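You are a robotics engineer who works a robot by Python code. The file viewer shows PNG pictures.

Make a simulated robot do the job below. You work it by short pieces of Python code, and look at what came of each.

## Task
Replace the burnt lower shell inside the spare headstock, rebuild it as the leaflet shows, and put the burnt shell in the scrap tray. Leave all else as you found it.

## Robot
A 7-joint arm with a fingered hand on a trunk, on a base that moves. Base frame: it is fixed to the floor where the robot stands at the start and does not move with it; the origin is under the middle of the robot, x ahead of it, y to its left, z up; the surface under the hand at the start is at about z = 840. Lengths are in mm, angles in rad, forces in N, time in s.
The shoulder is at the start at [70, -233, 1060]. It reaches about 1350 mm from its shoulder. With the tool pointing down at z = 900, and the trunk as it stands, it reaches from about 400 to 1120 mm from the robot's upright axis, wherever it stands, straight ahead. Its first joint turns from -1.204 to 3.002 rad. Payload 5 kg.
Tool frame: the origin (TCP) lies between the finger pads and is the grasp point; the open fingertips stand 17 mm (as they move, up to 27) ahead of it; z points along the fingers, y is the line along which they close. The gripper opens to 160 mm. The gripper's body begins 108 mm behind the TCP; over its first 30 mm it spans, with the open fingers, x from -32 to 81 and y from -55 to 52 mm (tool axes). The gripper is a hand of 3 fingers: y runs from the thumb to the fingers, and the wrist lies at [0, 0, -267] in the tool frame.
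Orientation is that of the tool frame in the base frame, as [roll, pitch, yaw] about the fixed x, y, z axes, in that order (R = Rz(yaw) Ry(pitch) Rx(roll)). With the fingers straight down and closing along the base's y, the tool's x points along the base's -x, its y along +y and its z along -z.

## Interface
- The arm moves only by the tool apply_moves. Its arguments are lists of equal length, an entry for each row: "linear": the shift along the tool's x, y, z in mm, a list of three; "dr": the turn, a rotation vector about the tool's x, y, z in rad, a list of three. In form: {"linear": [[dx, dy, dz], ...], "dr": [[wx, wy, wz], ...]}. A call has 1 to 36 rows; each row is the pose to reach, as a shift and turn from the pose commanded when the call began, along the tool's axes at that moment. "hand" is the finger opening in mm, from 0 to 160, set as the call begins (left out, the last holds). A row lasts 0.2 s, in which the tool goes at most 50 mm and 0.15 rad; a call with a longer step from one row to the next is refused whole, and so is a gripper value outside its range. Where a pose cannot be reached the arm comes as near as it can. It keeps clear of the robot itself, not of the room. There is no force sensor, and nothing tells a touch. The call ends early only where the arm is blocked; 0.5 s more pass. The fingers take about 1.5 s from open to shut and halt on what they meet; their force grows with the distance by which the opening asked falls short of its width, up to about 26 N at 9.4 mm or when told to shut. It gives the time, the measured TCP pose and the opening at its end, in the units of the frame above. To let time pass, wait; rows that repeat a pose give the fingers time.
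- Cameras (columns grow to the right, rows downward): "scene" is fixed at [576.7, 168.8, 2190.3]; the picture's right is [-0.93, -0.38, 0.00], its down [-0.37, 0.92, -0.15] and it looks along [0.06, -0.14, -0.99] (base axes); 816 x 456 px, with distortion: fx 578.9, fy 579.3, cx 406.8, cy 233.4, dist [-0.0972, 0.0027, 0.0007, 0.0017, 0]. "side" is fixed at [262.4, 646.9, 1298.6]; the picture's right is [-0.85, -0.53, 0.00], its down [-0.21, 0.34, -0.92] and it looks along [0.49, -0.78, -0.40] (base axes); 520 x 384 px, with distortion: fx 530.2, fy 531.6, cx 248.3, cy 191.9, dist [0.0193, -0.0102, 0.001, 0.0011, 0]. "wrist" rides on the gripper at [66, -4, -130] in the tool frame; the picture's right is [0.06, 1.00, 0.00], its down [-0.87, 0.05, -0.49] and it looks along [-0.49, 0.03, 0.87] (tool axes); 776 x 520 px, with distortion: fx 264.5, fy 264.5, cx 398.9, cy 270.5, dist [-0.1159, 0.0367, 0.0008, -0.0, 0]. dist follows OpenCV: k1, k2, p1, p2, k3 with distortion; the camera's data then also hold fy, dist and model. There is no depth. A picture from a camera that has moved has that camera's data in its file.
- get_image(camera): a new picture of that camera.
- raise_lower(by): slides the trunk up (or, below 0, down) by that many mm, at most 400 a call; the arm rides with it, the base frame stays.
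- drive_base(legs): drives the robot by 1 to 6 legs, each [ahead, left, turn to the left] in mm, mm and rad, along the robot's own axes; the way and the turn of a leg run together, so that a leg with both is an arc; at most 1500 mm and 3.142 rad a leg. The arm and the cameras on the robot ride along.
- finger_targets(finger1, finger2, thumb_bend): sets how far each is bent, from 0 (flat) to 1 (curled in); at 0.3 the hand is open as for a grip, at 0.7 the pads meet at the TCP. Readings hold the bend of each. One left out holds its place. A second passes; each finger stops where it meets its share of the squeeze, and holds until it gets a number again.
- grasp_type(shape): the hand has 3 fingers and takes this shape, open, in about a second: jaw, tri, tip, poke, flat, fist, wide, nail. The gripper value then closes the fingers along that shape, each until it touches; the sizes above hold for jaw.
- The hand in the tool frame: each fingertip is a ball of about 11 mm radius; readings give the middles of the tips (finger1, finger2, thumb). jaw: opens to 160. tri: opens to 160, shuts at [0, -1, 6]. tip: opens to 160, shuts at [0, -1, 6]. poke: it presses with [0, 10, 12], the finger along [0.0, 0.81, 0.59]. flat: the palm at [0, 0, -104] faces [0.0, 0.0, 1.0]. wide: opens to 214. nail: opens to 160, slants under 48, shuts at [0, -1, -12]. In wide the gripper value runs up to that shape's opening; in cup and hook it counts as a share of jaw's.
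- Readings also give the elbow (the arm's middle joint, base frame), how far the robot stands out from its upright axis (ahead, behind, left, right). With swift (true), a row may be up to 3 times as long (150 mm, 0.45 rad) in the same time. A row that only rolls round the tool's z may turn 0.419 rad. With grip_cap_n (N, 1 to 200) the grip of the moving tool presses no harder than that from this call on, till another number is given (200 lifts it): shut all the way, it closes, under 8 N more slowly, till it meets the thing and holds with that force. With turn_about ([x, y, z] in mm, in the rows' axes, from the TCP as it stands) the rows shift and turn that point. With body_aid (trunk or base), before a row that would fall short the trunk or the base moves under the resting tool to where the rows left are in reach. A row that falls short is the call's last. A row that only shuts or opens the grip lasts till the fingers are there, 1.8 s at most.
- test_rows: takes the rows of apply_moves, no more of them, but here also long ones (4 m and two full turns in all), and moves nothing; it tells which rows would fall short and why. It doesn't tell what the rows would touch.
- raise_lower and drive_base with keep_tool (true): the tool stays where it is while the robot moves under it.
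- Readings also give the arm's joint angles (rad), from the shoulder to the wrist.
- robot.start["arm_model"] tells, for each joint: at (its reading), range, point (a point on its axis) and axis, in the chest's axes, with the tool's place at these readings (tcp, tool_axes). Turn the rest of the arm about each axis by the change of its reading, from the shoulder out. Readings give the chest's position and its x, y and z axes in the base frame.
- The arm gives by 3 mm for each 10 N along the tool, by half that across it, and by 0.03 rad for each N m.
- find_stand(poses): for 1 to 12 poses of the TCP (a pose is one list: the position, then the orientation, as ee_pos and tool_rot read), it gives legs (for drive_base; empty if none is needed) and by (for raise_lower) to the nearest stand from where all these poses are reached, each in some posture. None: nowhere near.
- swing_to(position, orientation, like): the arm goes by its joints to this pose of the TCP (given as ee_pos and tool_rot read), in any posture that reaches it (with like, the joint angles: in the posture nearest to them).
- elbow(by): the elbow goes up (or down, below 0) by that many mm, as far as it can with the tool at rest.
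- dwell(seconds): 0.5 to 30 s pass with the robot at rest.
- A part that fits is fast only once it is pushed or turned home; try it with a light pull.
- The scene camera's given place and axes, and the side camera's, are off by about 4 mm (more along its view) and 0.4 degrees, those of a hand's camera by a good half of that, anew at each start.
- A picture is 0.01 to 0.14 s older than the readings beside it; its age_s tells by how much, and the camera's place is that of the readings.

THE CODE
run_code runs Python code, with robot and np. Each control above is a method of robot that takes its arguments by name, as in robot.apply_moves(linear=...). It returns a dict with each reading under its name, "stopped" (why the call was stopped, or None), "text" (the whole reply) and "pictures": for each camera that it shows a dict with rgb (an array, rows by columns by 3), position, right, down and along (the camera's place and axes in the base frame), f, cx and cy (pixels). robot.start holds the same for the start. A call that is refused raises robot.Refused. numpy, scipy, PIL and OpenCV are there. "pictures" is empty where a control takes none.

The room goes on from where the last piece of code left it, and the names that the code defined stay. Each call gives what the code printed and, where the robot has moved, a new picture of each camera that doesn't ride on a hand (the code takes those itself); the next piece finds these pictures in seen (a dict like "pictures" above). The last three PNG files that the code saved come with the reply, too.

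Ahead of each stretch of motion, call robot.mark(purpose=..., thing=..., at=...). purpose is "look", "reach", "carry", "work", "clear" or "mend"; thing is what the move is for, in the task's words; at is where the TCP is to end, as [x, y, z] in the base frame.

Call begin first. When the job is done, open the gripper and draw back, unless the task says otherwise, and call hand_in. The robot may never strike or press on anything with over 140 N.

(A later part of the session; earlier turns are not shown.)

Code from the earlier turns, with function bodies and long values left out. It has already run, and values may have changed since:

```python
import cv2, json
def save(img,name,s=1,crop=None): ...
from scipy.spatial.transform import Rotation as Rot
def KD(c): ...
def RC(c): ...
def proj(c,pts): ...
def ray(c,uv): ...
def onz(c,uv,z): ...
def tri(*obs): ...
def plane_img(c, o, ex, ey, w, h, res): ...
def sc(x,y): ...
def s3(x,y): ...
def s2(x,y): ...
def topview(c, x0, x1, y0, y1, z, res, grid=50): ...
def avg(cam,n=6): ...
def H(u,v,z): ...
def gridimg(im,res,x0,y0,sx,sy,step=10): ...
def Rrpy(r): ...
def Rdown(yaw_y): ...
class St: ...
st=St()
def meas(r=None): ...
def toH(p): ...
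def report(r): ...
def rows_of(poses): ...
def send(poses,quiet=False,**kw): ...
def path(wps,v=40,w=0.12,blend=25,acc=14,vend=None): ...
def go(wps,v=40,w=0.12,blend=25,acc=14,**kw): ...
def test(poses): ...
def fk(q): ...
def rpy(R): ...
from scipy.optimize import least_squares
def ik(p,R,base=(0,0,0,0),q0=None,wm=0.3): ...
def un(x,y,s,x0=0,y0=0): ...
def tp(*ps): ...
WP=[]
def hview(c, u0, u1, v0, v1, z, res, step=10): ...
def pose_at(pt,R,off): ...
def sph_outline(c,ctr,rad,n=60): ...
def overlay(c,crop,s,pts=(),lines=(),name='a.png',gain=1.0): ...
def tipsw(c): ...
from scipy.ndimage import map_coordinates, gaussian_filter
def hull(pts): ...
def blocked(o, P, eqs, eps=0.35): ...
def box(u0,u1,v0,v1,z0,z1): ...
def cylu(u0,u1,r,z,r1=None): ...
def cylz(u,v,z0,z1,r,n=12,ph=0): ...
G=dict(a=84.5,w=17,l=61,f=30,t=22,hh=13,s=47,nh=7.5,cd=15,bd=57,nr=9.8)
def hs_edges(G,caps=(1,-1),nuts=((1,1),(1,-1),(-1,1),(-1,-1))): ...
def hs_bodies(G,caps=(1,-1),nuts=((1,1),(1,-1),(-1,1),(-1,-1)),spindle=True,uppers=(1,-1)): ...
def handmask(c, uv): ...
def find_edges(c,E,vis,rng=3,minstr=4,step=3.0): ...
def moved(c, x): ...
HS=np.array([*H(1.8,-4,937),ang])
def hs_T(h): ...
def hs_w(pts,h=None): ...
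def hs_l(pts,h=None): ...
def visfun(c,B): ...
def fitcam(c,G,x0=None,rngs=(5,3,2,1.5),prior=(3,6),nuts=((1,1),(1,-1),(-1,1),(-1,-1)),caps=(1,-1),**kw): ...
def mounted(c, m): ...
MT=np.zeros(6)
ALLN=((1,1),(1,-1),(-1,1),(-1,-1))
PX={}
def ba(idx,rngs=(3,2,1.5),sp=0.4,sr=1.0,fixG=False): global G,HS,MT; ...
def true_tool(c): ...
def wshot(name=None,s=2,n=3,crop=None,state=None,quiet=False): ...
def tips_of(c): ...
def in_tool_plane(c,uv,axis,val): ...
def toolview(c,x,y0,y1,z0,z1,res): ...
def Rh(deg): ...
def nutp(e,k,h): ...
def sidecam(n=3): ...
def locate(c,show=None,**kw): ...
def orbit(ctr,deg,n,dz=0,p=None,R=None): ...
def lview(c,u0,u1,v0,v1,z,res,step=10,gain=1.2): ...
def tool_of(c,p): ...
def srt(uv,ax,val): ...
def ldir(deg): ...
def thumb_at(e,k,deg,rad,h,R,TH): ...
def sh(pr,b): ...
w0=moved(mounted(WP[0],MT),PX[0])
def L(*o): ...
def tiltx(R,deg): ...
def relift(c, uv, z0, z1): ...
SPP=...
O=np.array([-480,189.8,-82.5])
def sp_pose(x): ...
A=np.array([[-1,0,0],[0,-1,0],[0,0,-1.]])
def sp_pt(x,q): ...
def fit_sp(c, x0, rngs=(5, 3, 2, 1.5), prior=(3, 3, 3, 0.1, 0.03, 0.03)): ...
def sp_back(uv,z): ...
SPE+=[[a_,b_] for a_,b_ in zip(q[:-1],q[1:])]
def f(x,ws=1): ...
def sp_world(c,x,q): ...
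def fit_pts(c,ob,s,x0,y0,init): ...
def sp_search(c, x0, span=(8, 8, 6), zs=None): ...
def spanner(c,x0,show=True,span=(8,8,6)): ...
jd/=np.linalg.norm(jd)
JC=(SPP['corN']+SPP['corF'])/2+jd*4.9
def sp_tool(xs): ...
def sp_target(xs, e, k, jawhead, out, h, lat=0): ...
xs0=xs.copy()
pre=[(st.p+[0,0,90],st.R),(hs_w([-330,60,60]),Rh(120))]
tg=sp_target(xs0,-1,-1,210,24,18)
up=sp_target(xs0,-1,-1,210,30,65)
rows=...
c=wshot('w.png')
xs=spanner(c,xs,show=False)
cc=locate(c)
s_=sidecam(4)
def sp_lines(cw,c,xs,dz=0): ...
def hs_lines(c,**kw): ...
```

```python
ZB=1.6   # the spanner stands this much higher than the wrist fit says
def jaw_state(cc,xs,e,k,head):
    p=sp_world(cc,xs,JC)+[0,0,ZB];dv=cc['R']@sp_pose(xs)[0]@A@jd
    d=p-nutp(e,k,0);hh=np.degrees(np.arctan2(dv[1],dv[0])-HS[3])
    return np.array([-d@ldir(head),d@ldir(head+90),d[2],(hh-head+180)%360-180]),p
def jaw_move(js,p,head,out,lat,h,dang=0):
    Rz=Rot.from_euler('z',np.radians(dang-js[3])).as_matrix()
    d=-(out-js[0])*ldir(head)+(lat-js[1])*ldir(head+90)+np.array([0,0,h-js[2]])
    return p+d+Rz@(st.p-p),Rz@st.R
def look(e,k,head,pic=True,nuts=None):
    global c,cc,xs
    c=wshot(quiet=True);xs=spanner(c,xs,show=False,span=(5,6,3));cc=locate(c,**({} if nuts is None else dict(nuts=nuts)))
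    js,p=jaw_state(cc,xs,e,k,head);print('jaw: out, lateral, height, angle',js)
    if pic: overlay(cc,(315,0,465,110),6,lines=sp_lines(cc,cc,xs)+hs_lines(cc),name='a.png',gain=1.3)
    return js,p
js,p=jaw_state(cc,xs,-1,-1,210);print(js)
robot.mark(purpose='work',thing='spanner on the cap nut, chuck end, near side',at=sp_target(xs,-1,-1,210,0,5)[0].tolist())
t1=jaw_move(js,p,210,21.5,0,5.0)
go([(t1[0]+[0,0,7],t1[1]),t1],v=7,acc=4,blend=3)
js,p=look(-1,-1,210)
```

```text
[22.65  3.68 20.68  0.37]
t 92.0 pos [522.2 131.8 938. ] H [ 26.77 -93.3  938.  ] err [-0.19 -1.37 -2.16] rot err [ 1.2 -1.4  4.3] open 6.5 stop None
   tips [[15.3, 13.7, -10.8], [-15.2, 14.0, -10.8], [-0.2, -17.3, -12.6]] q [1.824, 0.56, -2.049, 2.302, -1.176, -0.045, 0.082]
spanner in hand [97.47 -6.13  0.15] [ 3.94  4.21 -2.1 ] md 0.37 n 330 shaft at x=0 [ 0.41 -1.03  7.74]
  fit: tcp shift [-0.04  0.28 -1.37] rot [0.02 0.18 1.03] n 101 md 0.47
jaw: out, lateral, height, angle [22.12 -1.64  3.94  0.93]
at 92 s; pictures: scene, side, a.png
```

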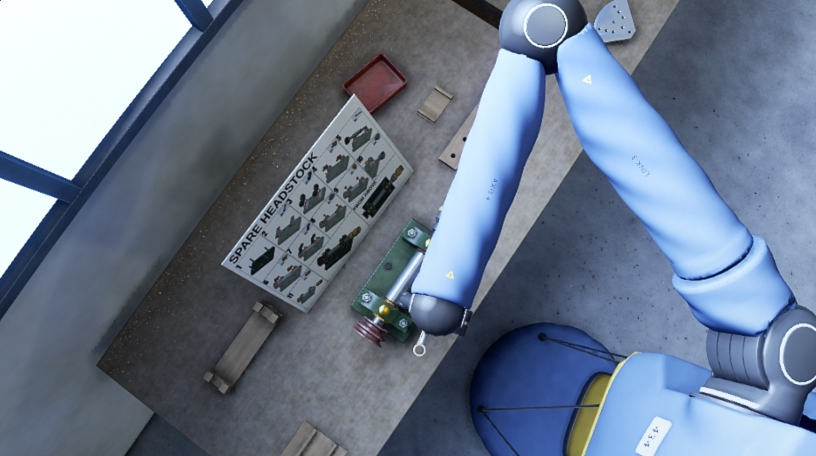

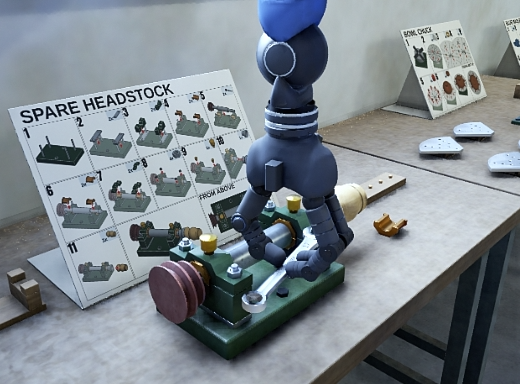

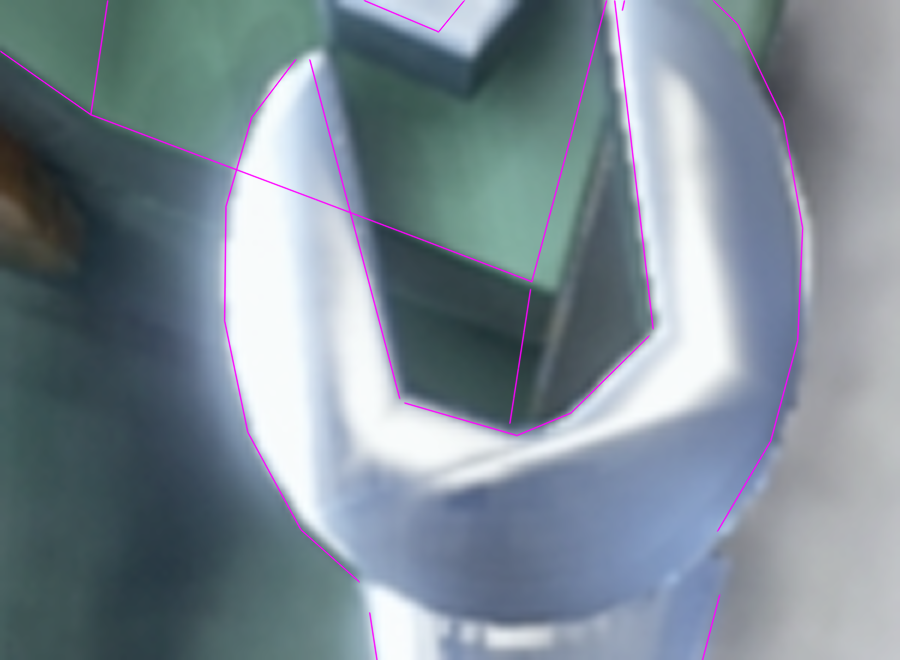

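```python
overlay(cc,(150,0,560,410),3,lines=sp_lines(cc,cc,xs)+hs_lines(cc),name='a.png',gain=1.3)
s_=sidecam(4)
overlay(s_,(225,215,325,320),8,lines=sp_lines(cc,s_,xs),name='b.png')
```

```text
at 92 s; pictures: a.png, b.png
```

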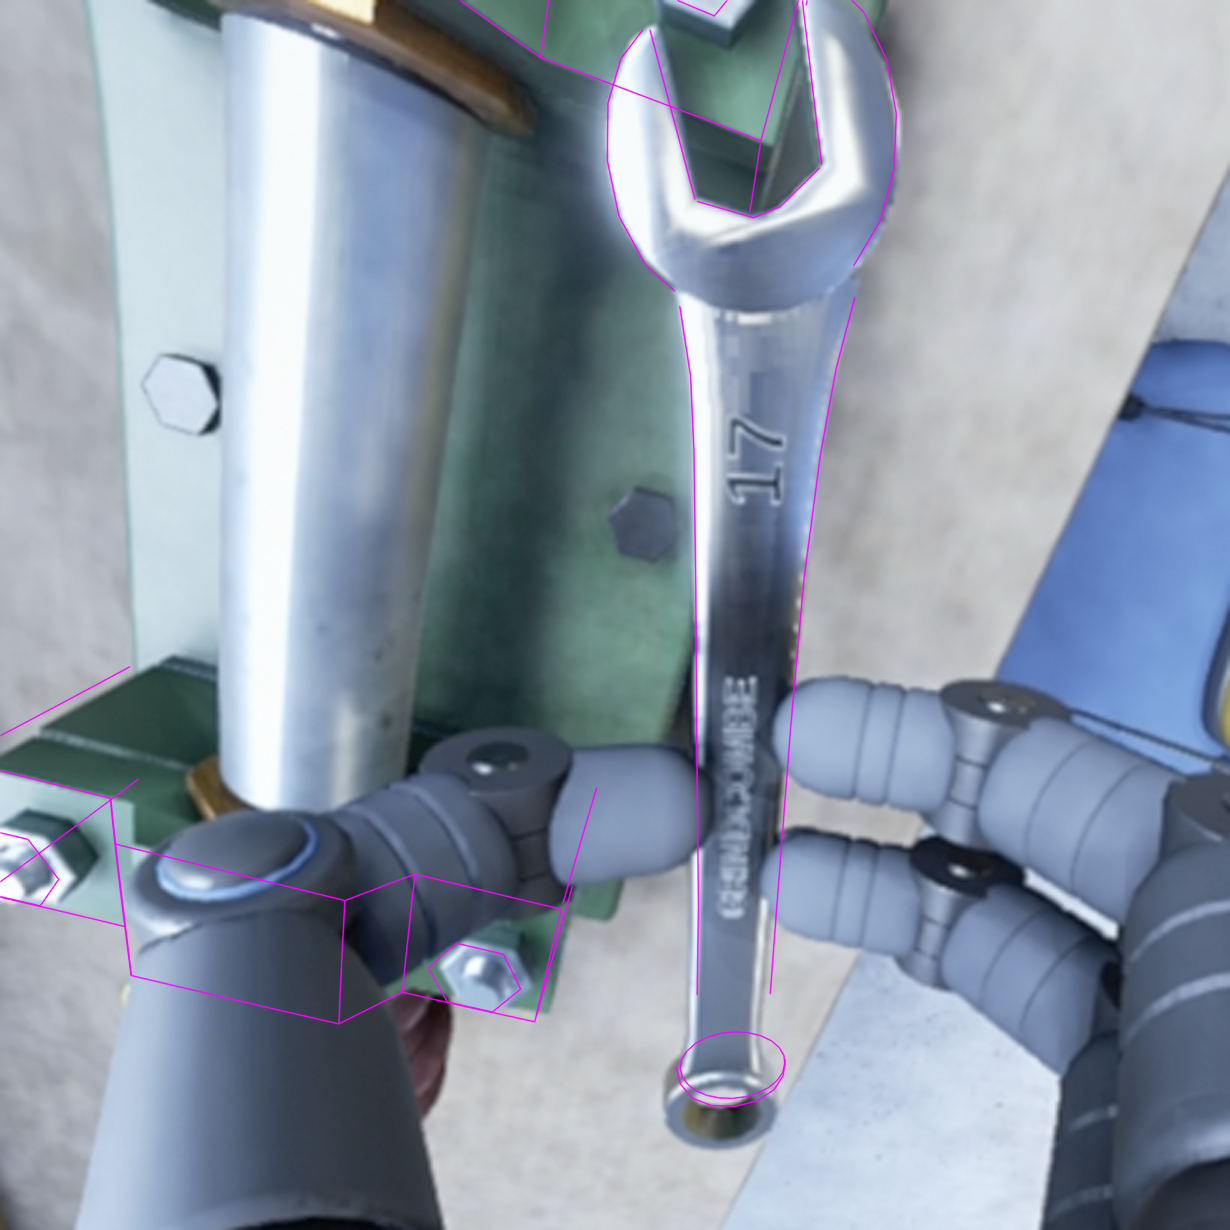

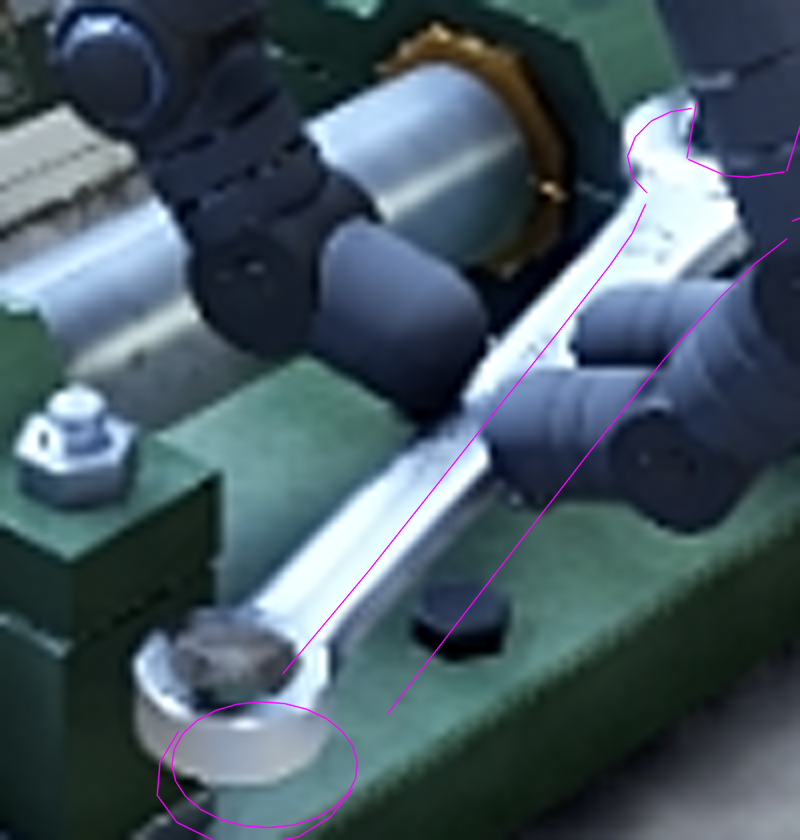

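```python
c4=locate(mounted(WP[4],MT));c2=locate(mounted(WP[2],MT))
c36=locate(mounted(WP[36],MT))
print('near bolt',L((c4,un(963,420,5,120,80)),(c2,un(737,165,5,170,120)),(c36,s2(742,338))))
print('far bolt',L((c36,s2(454,252)),(w0,s2(962,114)),(moved(mounted(WP[1],MT),PX[1]),s2(503,105))))
a=lview(c2,-130,130,-95,-25,-62,0.2,10);b=lview(moved(mounted(WP[1],MT),PX[1]),-130,130,25,95,-62,0.2,10);d=lview(c36,-130,130,25,95,-62,0.2,10)
save(np.vstack([a,b,d]),'a.png')
```

```text
fit: tcp shift [-0.34 -0.03  0.42] rot [-0.15 -0.12 -0.58] n 362 md 0.2
  fit: tcp shift [ 0.23 -0.08  0.04] rot [ 0.44 -0.32  0.44] n 278 md 0.21
  fit: tcp shift [ 0.39  1.5  -1.23] rot [ 0.1   0.37 -7.4 ] n 146 md 0.32
near bolt (array([  0.09, -55.47, -59.59]), array([0.1, 0.1, 0.1]))
far bolt (array([ -0.26,  55.03, -62.29]), array([0.3, 0.1, 0.2]))
at 92 s; pictures: a.png
```

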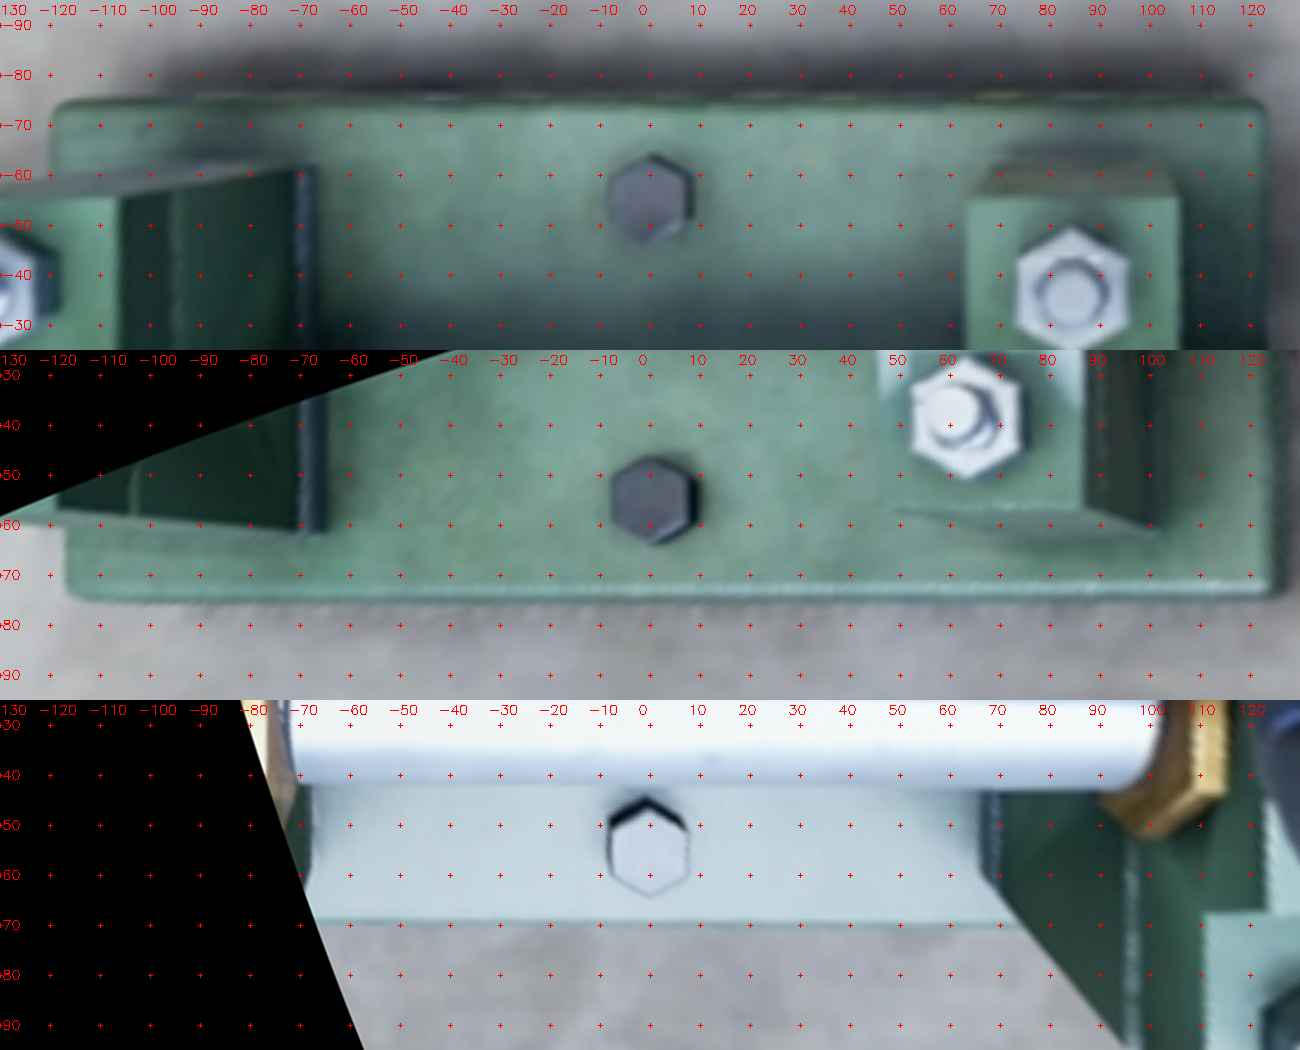

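```python
G.update(bv=55,bz=-60.5,br=9.2)
_hs_edges=hs_edges
def hs_edges(G,caps=(1,-1),nuts=ALLN):
    E=list(_hs_edges(G,caps,nuts))
    E=[e for e in E]
    for k in(1,-1):
        hx=[(G['br']*np.sin(i*np.pi/3),k*G['bv']+G['br']*np.cos(i*np.pi/3),G['bz']) for i in range(7)]
        E+=[np.array(x_) for x_ in zip(hx[:-1],hx[1:])]
    return np.array(E,float)
_handmask=handmask
def visfun(c,B):
    def vis(P,uv):
        o=hs_l(c['position']);Pl=hs_l(P);ok=handmask(c,uv)
        for b in B: ok&=~blocked(o,Pl,b,eps=0.15)
        if c.get('polys'):
            m=np.zeros(c['rgb'].shape[:2],np.uint8)
            for pl in c['polys']: cv2.fillPoly(m,[np.round(pl).astype(np.int32)],1)
            m=cv2.dilate(m,np.ones((7,7),np.uint8))
            i=np.clip(np.round(uv).astype(int),0,[m.shape[1]-1,m.shape[0]-1]);ok&=m[i[:,1],i[:,0]]==0
        return ok
    return vis
def sp_polys(c,xs):
    ch=lambda a,b:[e[0] for e in SPE[a:b]]+[SPE[b-1][1]]
    outline=[SPP['corF'],SPP['tipF']]+ch(0,6)+ch(12,18)+[SPP['ring']+[0,15,0],SPP['ring']+[25,15,0],SPP['ring']+[25,-15,0],SPP['ring']+[0,-15,0]]+ch(18,24)[::-1]+ch(6,12)[::-1]+[SPP['tipN'],SPP['corN'],SPE[25][0]]
    return [proj(c,[sp_world(c,xs,q) for q in outline])]
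c36=mounted(WP[36],MT)
xs,_,_,_=fit_sp(c36,[97.35,-6.04,0.61,0.05,0.005,-0.028],rngs=(2,1.5));print(xs)
for i in(36,37): WP[i]['polys']=sp_polys(mounted(WP[i],MT),xs)
def fitcam2(c,inits,**kw):
    best=None
    for x0 in inits:
        x,ob,md=fitcam(c,G,x0=x0,**kw)
        E=hs_w(hs_edges(G,kw.get('caps',(1,-1)),kw.get('nuts',ALLN)));I,S_,uv,nr=ob
        r_=((proj(moved(c,x),E[I,0]+(E[I,1]-E[I,0])*S_[:,None])-uv)*nr).sum(1);sc_=np.exp(-(r_/0.5)**2).sum()
        if best is None or sc_>best[0]: best=(sc_,x,ob,md)
    return best[1:]
INITS=[np.zeros(6)]+[np.array([2*np.cos(t),2*np.sin(t),0,0,0,0]) for t in np.arange(4)*np.pi/2]
idx=[0,1,2,4,5,6,11,12,13,36,37]
for i in idx[4:]:
    PX[i],ob,md=fitcam2(mounted(WP[i],MT),INITS,rngs=(4,3,2,1.5),prior=(1.5,3));print(i,PX[i],len(ob[0]),round(md,2))
GK='a w l f t hh s nh nr bv bz br'.split()
ba(idx,rngs=(2,1.5),sp=0.6,sr=1.2)
```

```text
[97.36 -6.03  0.63  0.07  0.01 -0.03]
5 [-1.    1.05  0.93 -0.95  1.49 -0.16] 462 0.21
6 [ 0.16  0.71  0.31 -1.4  -1.67 -1.53] 414 0.26
11 [ 0.82  1.31  1.4   2.97  0.44 -2.04] 355 0.25
12 [ 1.5   0.73 -0.73 -2.39 -6.86 -2.86] 190 0.28
13 [ 1.59  1.81  0.34 -1.09  0.37 -4.15] 231 0.36
36 [ 1.18 -0.89 -1.75  5.03  0.5  -7.78] 162 0.3
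37 [ 2.11 -0.53 -0.18  2.19 -0.73 -7.26] 195 0.32
{'a': 84.85, 'w': 16.85, 'l': 61.92, 'f': 31.12, 't': 21.96, 'hh': 12.96, 's': 47.98, 'nh': 7.85, 'nr': 9.8, 'bv': 55.04, 'bz': -59.93, 'br': 9.09}
HS [604.27  87.28 935.05] 77.60105348812286 sd [0.31 0.31 2.11 1.66]
MT [ 3.18 -0.86 -1.34 -4.69 -6.37  0.12] sd [0.35 0.35 2.03 0.68 0.76 1.67]
{'side': array([-2.81,  2.81, -1.35,  1.35, -1.07,  1.61]), 'scene': array([-1.02,  0.11, -1.  ,  0.67,  3.08,  1.86])}
w 0 164 0.18 [-0.37 -0.01  0.54 -0.24  0.27 -0.72]
w 1 132 0.26 [-0.05  0.63  0.46 -0.07 -0.13  1.63]
w 2 292 0.24 [-0.38 -0.46 -0.43 -0.11  0.02  1.17]
w 4 373 0.18 [-0.37 -0.75 -0.   -0.45  0.2   1.  ]
w 5 455 0.2 [-1.36  0.34  0.51 -0.51  0.99  1.7 ]
w 6 410 0.2 [-0.04 -0.14  0.15 -0.05 -0.96  0.53]
w 11 352 0.28 [ 0.36  0.78  0.45  1.4  -0.16  0.4 ]
w 12 187 0.33 [ 1.07 -0.95 -0.21  0.46 -1.59  0.06]
w 13 233 0.34 [ 0.32  0.16  0.08 -0.03 -0.17 -0.88]
w 36 163 0.32 [-0.11  0.32 -1.33 -0.3  -0.07 -2.28]
w 37 201 0.37 [ 1.04  0.01 -0.15 -0.08 -0.97 -2.6 ]
side None 183 0.17 
scene None 148 0.24
at 92 s; pictures: none, as the robot has not moved
```

```python
G.update(a=84.9,s=48,l=61.95,w=16.9)
M=hs_T(HS)[0]
def locate(c,show=None,quiet=False,**kw):
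    s_=dict(c['state']);s_.update(kw)
    x,ob,md=fitcam2(c,INITS,rngs=(3.5,2,1.5),prior=(1.0,2.5),**s_)
    cc=moved(c,x);Rr=Rot.from_rotvec(x[3:]/1000).as_matrix()
    cc['tcp']=cc['position']+Rr@(c['tcp']-c['position']);cc['R']=Rr@c['R']
    if not quiet: print('  fit: tcp shift',hs_l(cc['tcp'])-hs_l(c['tcp']),'rot',x[3:],'n',len(ob[0]),'md',round(md,2))
    return cc
def look(e,k,head,pic=True,nuts=None,fresh=True,crop=(315,0,465,110),s=6):
    global c,cc,xs
    c=wshot(quiet=True) if fresh else mounted(WP[-1],MT)
    best=None
    for dx in([0,0,0,0,0,0],[0,2,0,0,0,.02],[0,-2,0,0,0,-.02],[-2,0,0,0,0,0],[2,0,0,0,0,0]):
        x_,uv,ln,md=fit_sp(c,xs+dx,rngs=(3,2,1.5),prior=(2,2,1,0.03,0.008,0.02))
        if best is None or md/len(uv)<best[0]: best=(md/len(uv),x_,md,len(uv))
    xs=best[1];print('spanner in hand',xs[:3],np.degrees(xs[3:]),round(best[2],2),best[3])
    c['polys']=WP[-1]['polys']=sp_polys(c,xs)
    cc=locate(c,**({} if nuts is None else dict(nuts=nuts)))
    js,p=jaw_state(cc,xs,e,k,head);print('jaw: out, lateral, height, angle',js)
    if pic: overlay(cc,crop,s,lines=sp_lines(cc,cc,xs)+hs_lines(cc),name='a.png',gain=1.3)
    return js,p
xs=xs+[1,0,0,0,0,0]
js,p=look(-1,-1,210,fresh=False)
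```

```text
spanner in hand [98.36 -6.    0.48] [ 4.34  0.21 -1.66] 0.38 338
  fit: tcp shift [ 0.38  1.36 -0.18] rot [ 0.02 -0.83 -3.56] n 195 md 0.32
jaw: out, lateral, height, angle [21.53 -0.18  4.61  0.02]
at 92 s; pictures: a.png
```

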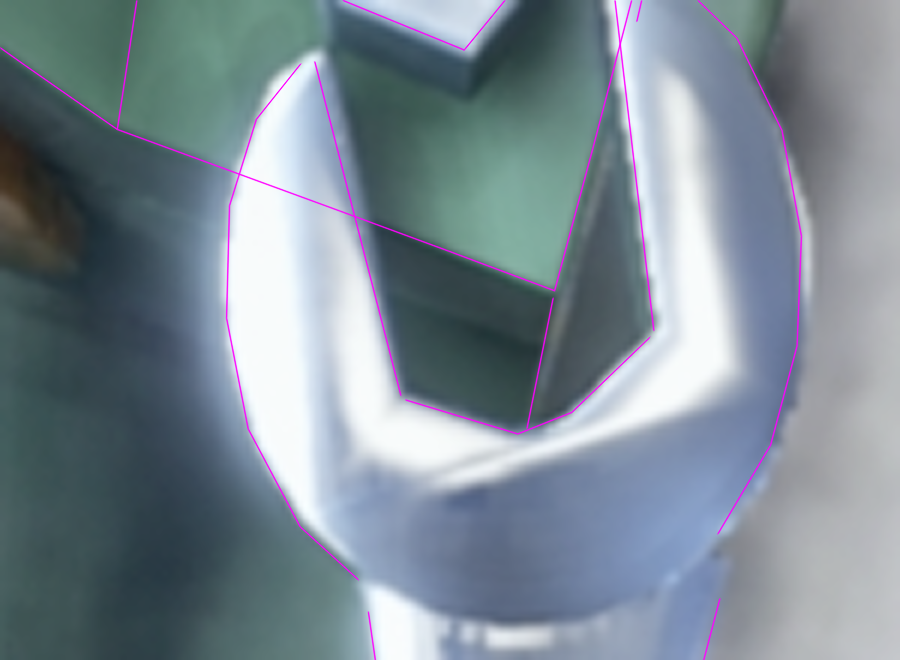

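```python
t1=jaw_move(js,p,210,0.3,0,5.0)
go([t1],v=4,acc=3)
js,p=look(-1,-1,210)
```

```text
t 93.5 pos [529.1 113.5 939.3] H [ 10.42 -82.57 939.3 ] err [ 0.09  0.51 -1.24] rot err [ 1.2 -1.4  5.6] open 6.4 stop None
   tips [[15.3, 13.7, -10.8], [-15.2, 14.0, -10.8], [-0.2, -17.3, -12.6]] q [1.829, 0.6, -2.056, 2.299, -1.18, -0.042, 0.037]
spanner in hand [98.32 -6.39  0.72] [ 4.04  0.66 -2.26] 0.27 315
  fit: tcp shift [ 0.01  1.28 -0.07] rot [-0.85  1.15  1.07] n 235 md 0.22
jaw: out, lateral, height, angle [1.42 0.47 5.42 0.99]
at 94 s; pictures: scene, side, a.png
```

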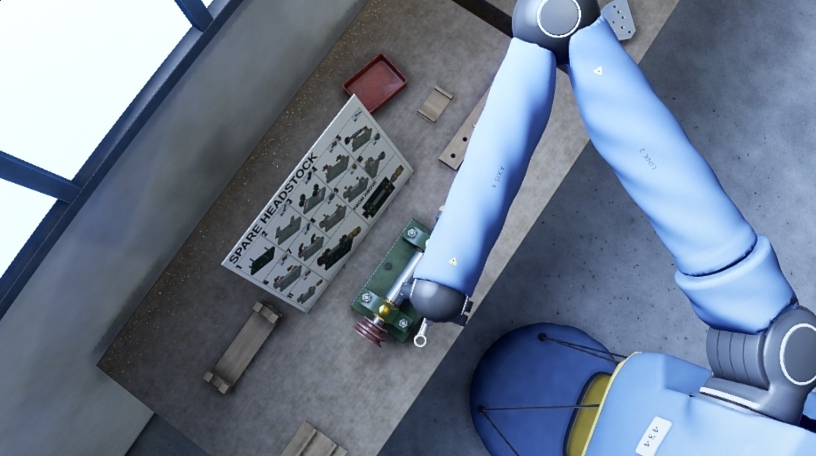

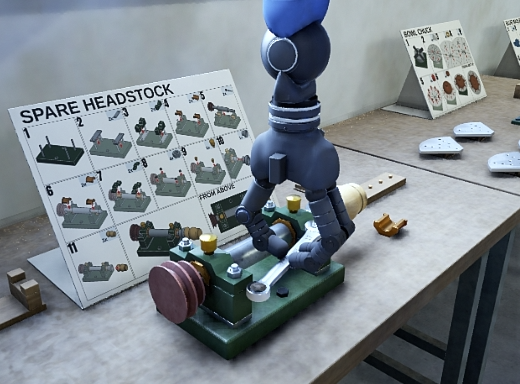

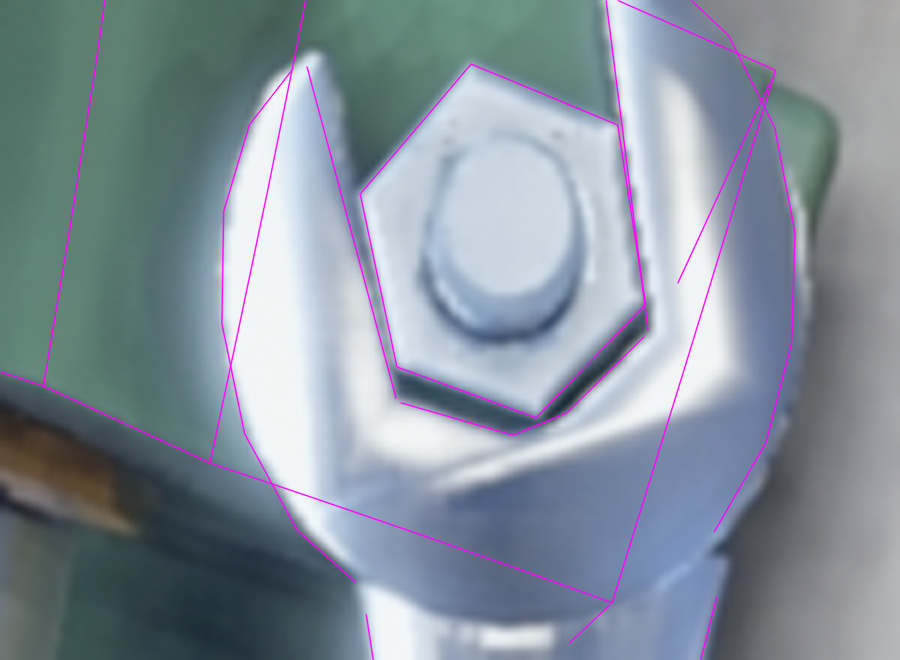

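```python
robot.mark(purpose='work',thing='loosen the cap nut, chuck end, near side',at=orbit(nutp(-1,-1,0),15,1)[0][0].tolist())
p0=st.p+ldir(210)*0.7
send(orbit(nutp(-1,-1,0),15,6,p=p0))
OTH=((1,1),(1,-1),(-1,1))
js,p=look(-1,-1,225,nuts=OTH)
```

```text
t 95.0 pos [502.9 108.9 939.2] H [   0.21 -107.13  939.2 ] err [-1.39  2.47 -1.34] rot err [-4.5 -1.8  0.8] open 5.9 stop None
   tips [[14.9, 12.9, -11.1], [-14.3, 13.0, -11.9], [-0.2, -17.3, -12.6]] q [1.841, 0.602, -2.072, 2.354, -1.176, -0.063, -0.175]
spanner in hand [ 95.8   -5.44 -14.07] [26.22  4.82 -2.34] 0.31 320
  fit: tcp shift [-1.69  2.48 -0.61] rot [15.7  -0.41 -2.03] n 224 md 0.28
jaw: out, lateral, height, angle [ 1.19  0.28 18.59 -1.65]
at 95 s; pictures: scene, side, a.png
```

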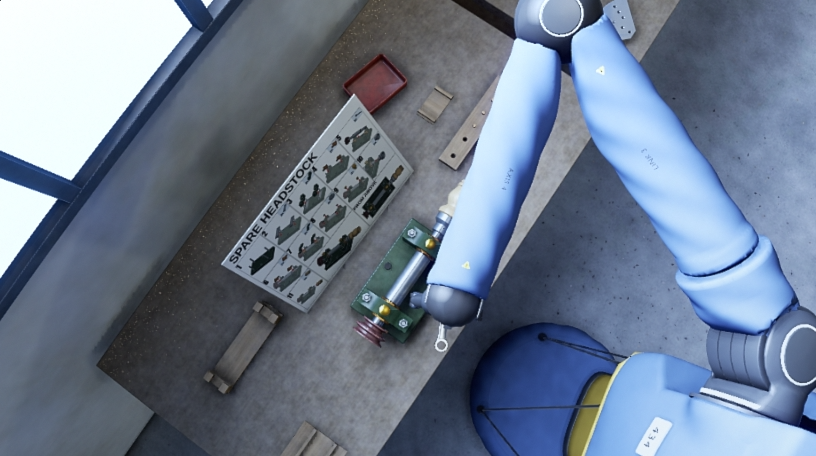

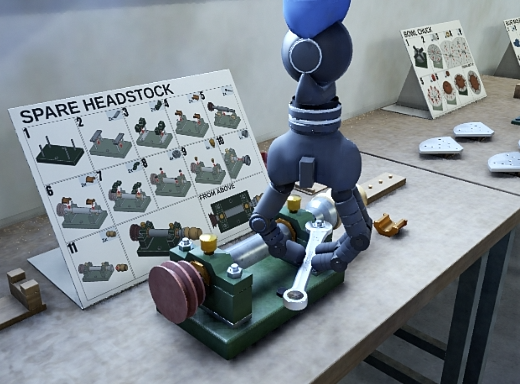

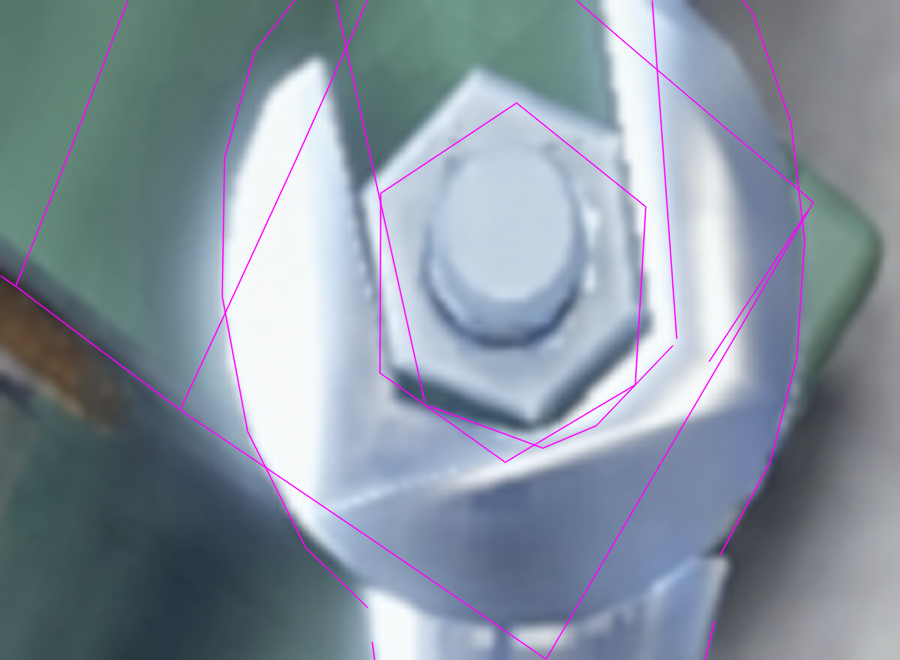

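```python
def rob(r,fs): return np.sign(r)*fs*np.sqrt(np.log1p((r/fs)**2))
def fit_sp(c,x0,rngs=(5,3,2,1.5),prior=(3,3,3,0.1,0.03,0.03),xp=None):
    x=np.array(x0,float);xp=x.copy() if xp is None else xp
    E0=np.array([[SPP['tipN']*.8+SPP['corN']*.2,SPP['corN']],[SPP['tipF']*.8+SPP['corF']*.2,SPP['corF']]]+SPE)
    def world(x):
        R_,t=sp_pose(x);return ((E0-O)@A.T@R_.T+t)@c['R'].T+c['tcp']
    for rg in rngs:
        I,S_,uv,nr=find_edges(c,world(x),lambda P,uv:handmask(c,uv),rg,step=2)
        def f(x):
            E=world(x);P=E[I,0]+(E[I,1]-E[I,0])*S_[:,None]
            return np.concatenate([rob(((proj(c,P)-uv)*nr).sum(1),rg*.3)/1.5,(x-xp)/np.array(prior)])
        s=least_squares(f,x);x=s.x
    return x,uv,[proj(c,e) for e in world(x)],np.median(np.abs(s.fun[:-6]))*1.5
def fitcam(c,G,x0=None,rngs=(5,3,2,1.5),prior=(3,6),nuts=ALLN,caps=(1,-1),**kw):
    x=np.zeros(6) if x0 is None else np.array(x0,float)
    E=hs_w(hs_edges(G,caps,nuts));B=hs_bodies(G,caps,nuts,**kw)
    if 'sm' not in c: c['sm']=[gaussian_filter(c['rgb'][...,k].astype(float),0.5) for k in range(3)]
    for rg in rngs:
        cc=moved(c,x);I,S_,uv,nr=find_edges(cc,E,visfun(c,B),rg)
        P=E[I,0]+(E[I,1]-E[I,0])*S_[:,None]
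        def f(x): return np.concatenate([rob(((proj(moved(c,x),P)-uv)*nr).sum(1),rg*.25)/0.7,x[:3]/prior[0],x[3:]/prior[1]])
        s=least_squares(f,x);x=s.x
    return x,(I,S_,uv,nr),np.median(np.abs(s.fun[:-6]))*0.7
XREF=np.array([98.35,-6.2,0.6,0.06,0.005,-0.033])
def look(e,k,head,pic=True,nuts=None,fresh=True,crop=(315,0,465,110),s=5):
    global c,cc,xs
    c=wshot(quiet=True) if fresh else mounted(WP[-1],MT)
    c['sm']=[gaussian_filter(c['rgb'][...,k_].astype(float),0.5) for k_ in range(3)]
    best=None
    for dx in([0,0,0,0,0,0],[0,2,0,0,0,.02],[0,-2,0,0,0,-.02],[-2,0,0,0,0,0],[2,0,0,0,0,0]):
        x_,uv,ln,md=fit_sp(c,xs+dx,rngs=(3,2,1.5),prior=(2,2,0.7,0.02,0.006,0.02),xp=xs)
        if best is None or md/len(uv)<best[0]: best=(md/len(uv),x_,md,len(uv))
    xs=best[1];print('spanner in hand',xs[:3],np.degrees(xs[3:]),round(best[2],2),best[3])
    c['polys']=WP[-1]['polys']=sp_polys(c,xs)
    cc=locate(c,**({} if nuts is None else dict(nuts=nuts)))
    js,p=jaw_state(cc,xs,e,k,head);print('jaw: out, lateral, height, angle',js)
    if pic: overlay(cc,crop,s,lines=sp_lines(cc,cc,xs)+hs_lines(cc),name='a.png',gain=1.3)
    return js,p
xs=XREF.copy()
js,p=look(-1,-1,225,nuts=OTH,fresh=False,pic=False)
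rows=orbit(nutp(-1,-1,0),105,18,dz=0.5)
print(test(rows).split('\n')[0])
robot.mark(purpose='work',thing='loosen the cap nut, chuck end, near side',at=rows[-1][0].tolist())
send(rows)
js,p=look(-1,-1,330,nuts=OTH)
s_=sidecam(6);save(s_['rgb'],'b.png',10,(280,190,360,250))
```

```text
spanner in hand [98.34 -6.13  0.87] [ 3.96  0.2  -1.78] 0.37 324
  fit: tcp shift [ 0.64  2.45 -0.43] rot [ 1.11  2.18 -9.83] n 216 md 0.26
jaw: out, lateral, height, angle [ 0.7   0.88  5.04 -0.35]
every row is in reach
t 99.0 pos [456.7 -45.  939. ] H [-160.06 -118.61  939.  ] err [-2.85 -2.23 -2.04] rot err [ 0.4  4.  12.2] open 6.2 stop None
   tips [[14.9, 12.9, -11.1], [-14.3, 13.0, -11.9], [-0.2, -17.3, -12.6]] q [1.927, 0.948, -2.203, 2.48, -1.222, -0.14, -2.255]
spanner in hand [97.28 -6.98  0.66] [ 3.74  0.37 -1.82] 0.38 285
  fit: tcp shift [1.49 0.15 0.12] rot [ 1.01 -0.34  0.52] n 22 md 0.37
jaw: out, lateral, height, angle [1.13 0.05 5.02 1.  ]
at 99 s; pictures: scene, side, a.png, b.png
```

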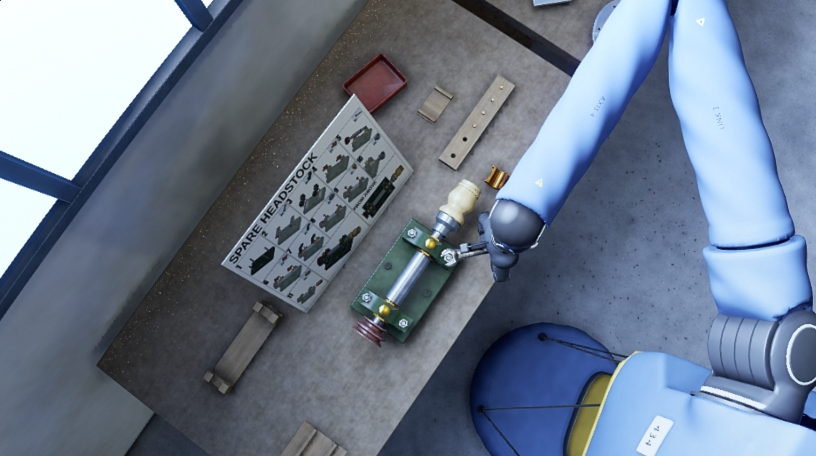

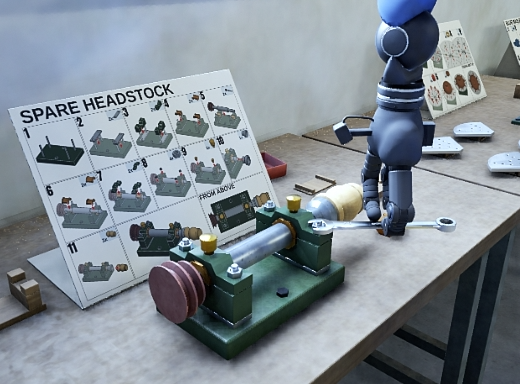

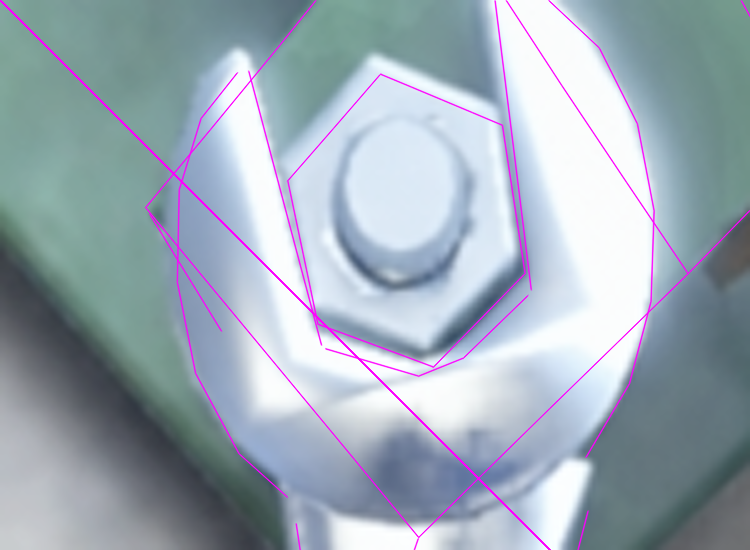

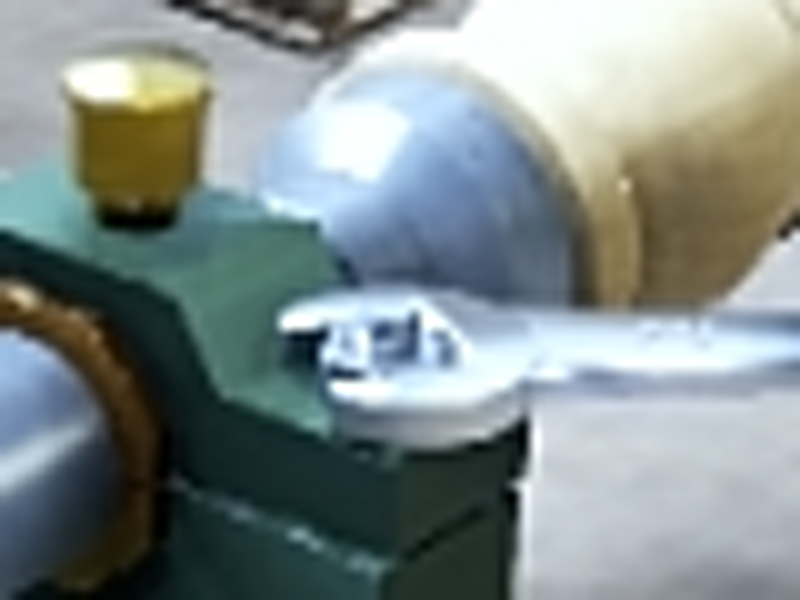

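```python
xs=XREF.copy()
def off_path(head): 
    p1=st.p-ldir(head)*19
    return [(p1,st.R,7),(p1-ldir(head)*6+[0,0,22],st.R,15)]
tg=sp_target(XREF,1,-1,270,24,17)
robot.mark(purpose='clear',thing='spanner off the cap nut, chuck end, near side',at=(st.p-ldir(330)*25+[0,0,22]).tolist())
w1=off_path(330)
rows=path(w1+[(hs_w([-100,-150,45]),Rh(205)),(tg[0]+[0,0,14],tg[1],30),(tg[0],tg[1],12)],v=36,acc=7,blend=8)
print(len(rows),test(rows).split('\n')[0])
send(rows[:6],quiet=True) if False else None
robot.mark(purpose='carry',thing='spanner to the cap nut, pulley end, near side',at=tg[0].tolist())
if 'every' in test(rows):
    send(rows)
    js,p=look(1,-1,270,nuts=((1,1),(1,-1),(-1,1)),crop=(280,0,500,120))
    s_=sidecam(6);overlay(s_,(200,240,320,320),8,lines=sp_lines(cc,s_,xs,ZB),name='b.png')
```

```text
18 would fall short: row 6, 7, 8, 9, 10 (row 6: joint 3, 4 at its end (1 is at the shoulder); short by 9.0 mm and 0.035 rad; another posture of the arm reaches the last pose; with body_aid the robot looks for a place from which the rows are in reach)
at 99 s; pictures: scene, side
```

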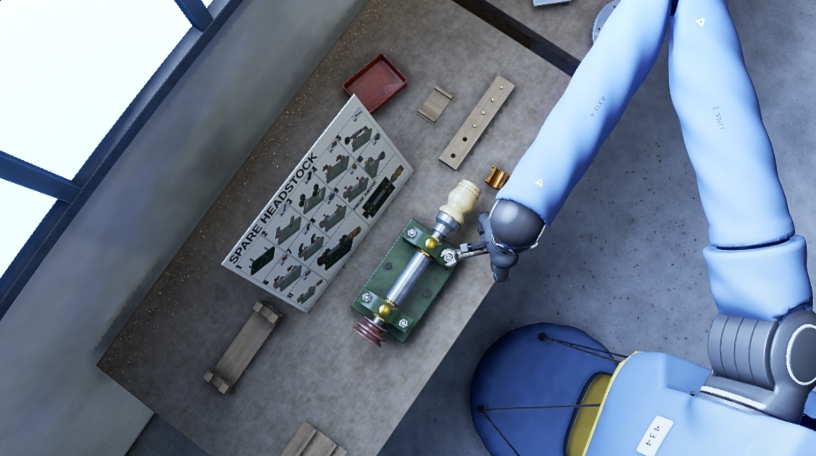

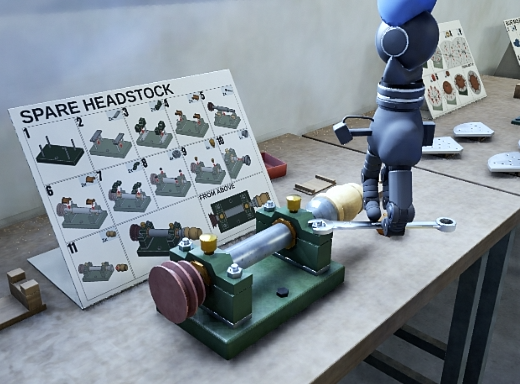

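```python
p1=st.p-ldir(330)*17
rows=path([(p1,st.R,7),(p1+[0,0,20],st.R,12),(hs_w([-160,-95,58]),Rh(218),25),(hs_w([-20,-110,58]),Rh(190)),(tg[0]+[0,0,22],tg[1],30),(tg[0],tg[1],12)],v=36,acc=7,blend=7)
t_=test(rows);print(len(rows),t_.split('\n')[0])
if 'every' in t_:
    send(rows)
    js,p=look(1,-1,270,nuts=((1,1),(1,-1),(-1,1)),crop=(280,0,500,120))
    s_=sidecam(6);overlay(s_,(200,240,320,320),8,lines=sp_lines(cc,s_,xs,ZB),name='b.png')
```

```text
19 every row is in reach
t 103.1 pos [463.3 229.4 950.5] H [ 109.15 -172.09  950.5 ] err [-0.1   1.32 -3.11] rot err [ 0.4 -0.2  6.1] open 5.2 stop None
   tips [[14.4, 13.9, -11.0], [-14.5, 14.3, -10.9], [-0.2, -17.3, -12.6]] q [1.838, 0.304, -1.993, 2.335, -1.189, 0.003, -0.672]
spanner in hand [98.24 -6.15  0.39] [ 3.81  0.21 -1.54] 0.29 329
  fit: tcp shift [0.07 0.1  0.41] rot [-1.72 -0.66  0.93] n 58 md 0.17
jaw: out, lateral, height, angle [22.6   1.26 19.16  0.12]
at 103 s; pictures: scene, side, a.png, b.png
```

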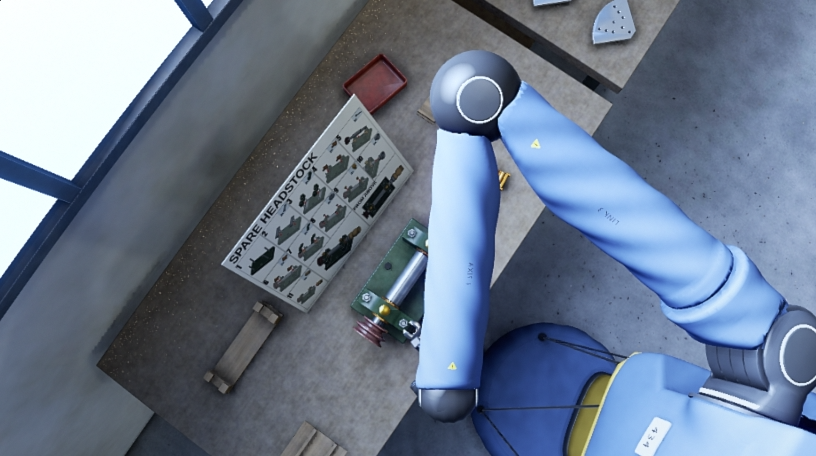

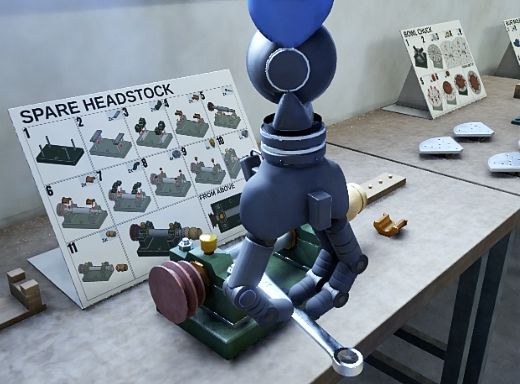

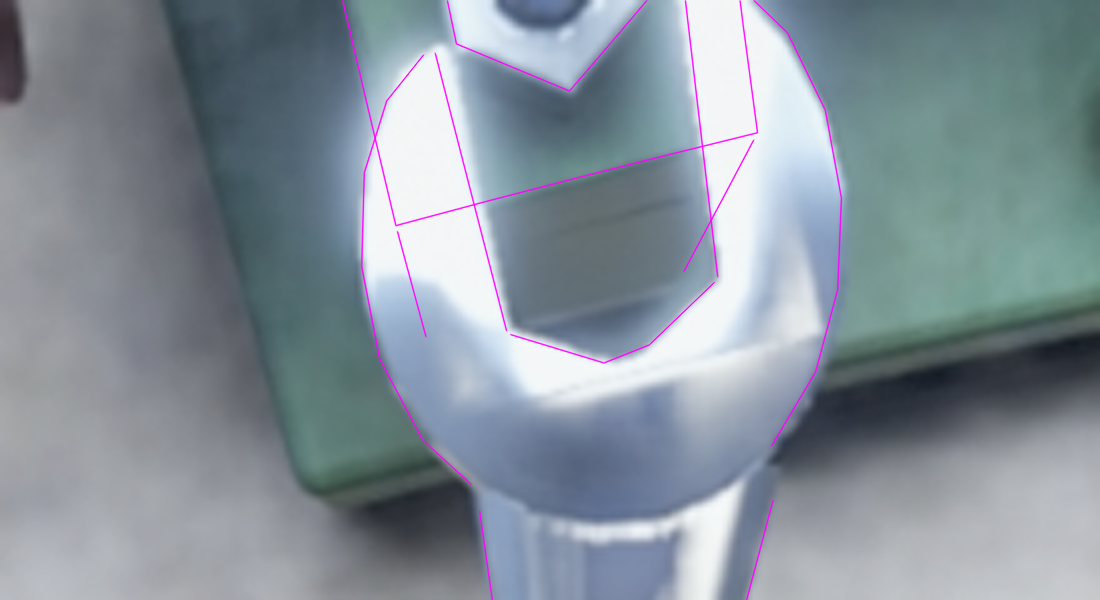

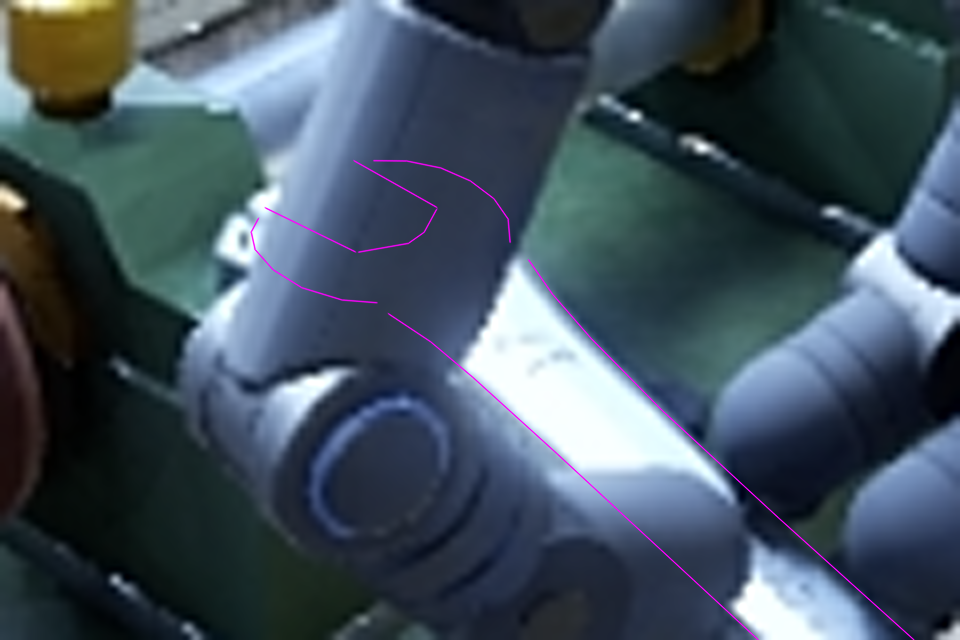

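```python
js[2]=18.2
robot.mark(purpose='work',thing='spanner on the cap nut, pulley end, near side',at=sp_target(xs,1,-1,270,0,5)[0].tolist())
t1=jaw_move(js,p,270,21,0,5.0)
go([(t1[0]+[0,0,6],t1[1]),t1],v=7,acc=4,blend=3)
js,p=look(1,-1,270,nuts=((1,1),(1,-1),(-1,1)))
print('ee z',st.last['ee_pos'][2]-HS[2])
```

```text
t 104.4 pos [465.  226.4 937.7] H [ 106.6  -169.78  937.7 ] err [ 0.22 -0.29 -2.71] rot err [ 0.4 -0.2  1.2] open 5.2 stop None
   tips [[14.4, 13.9, -11.0], [-14.5, 14.3, -10.9], [-0.2, -17.3, -12.6]] q [1.817, 0.307, -2.005, 2.327, -1.185, -0.021, -0.677]
spanner in hand [98.65 -6.35  0.53] [ 3.84  0.27 -1.92] 0.26 280
  fit: tcp shift [0.55 1.39 1.43] rot [-1.7  -2.17  1.88] n 55 md 0.21
jaw: out, lateral, height, angle [20.24 -0.83  5.61 -0.07]
ee z 2.6540768061482822
at 104 s; pictures: scene, side, a.png
```

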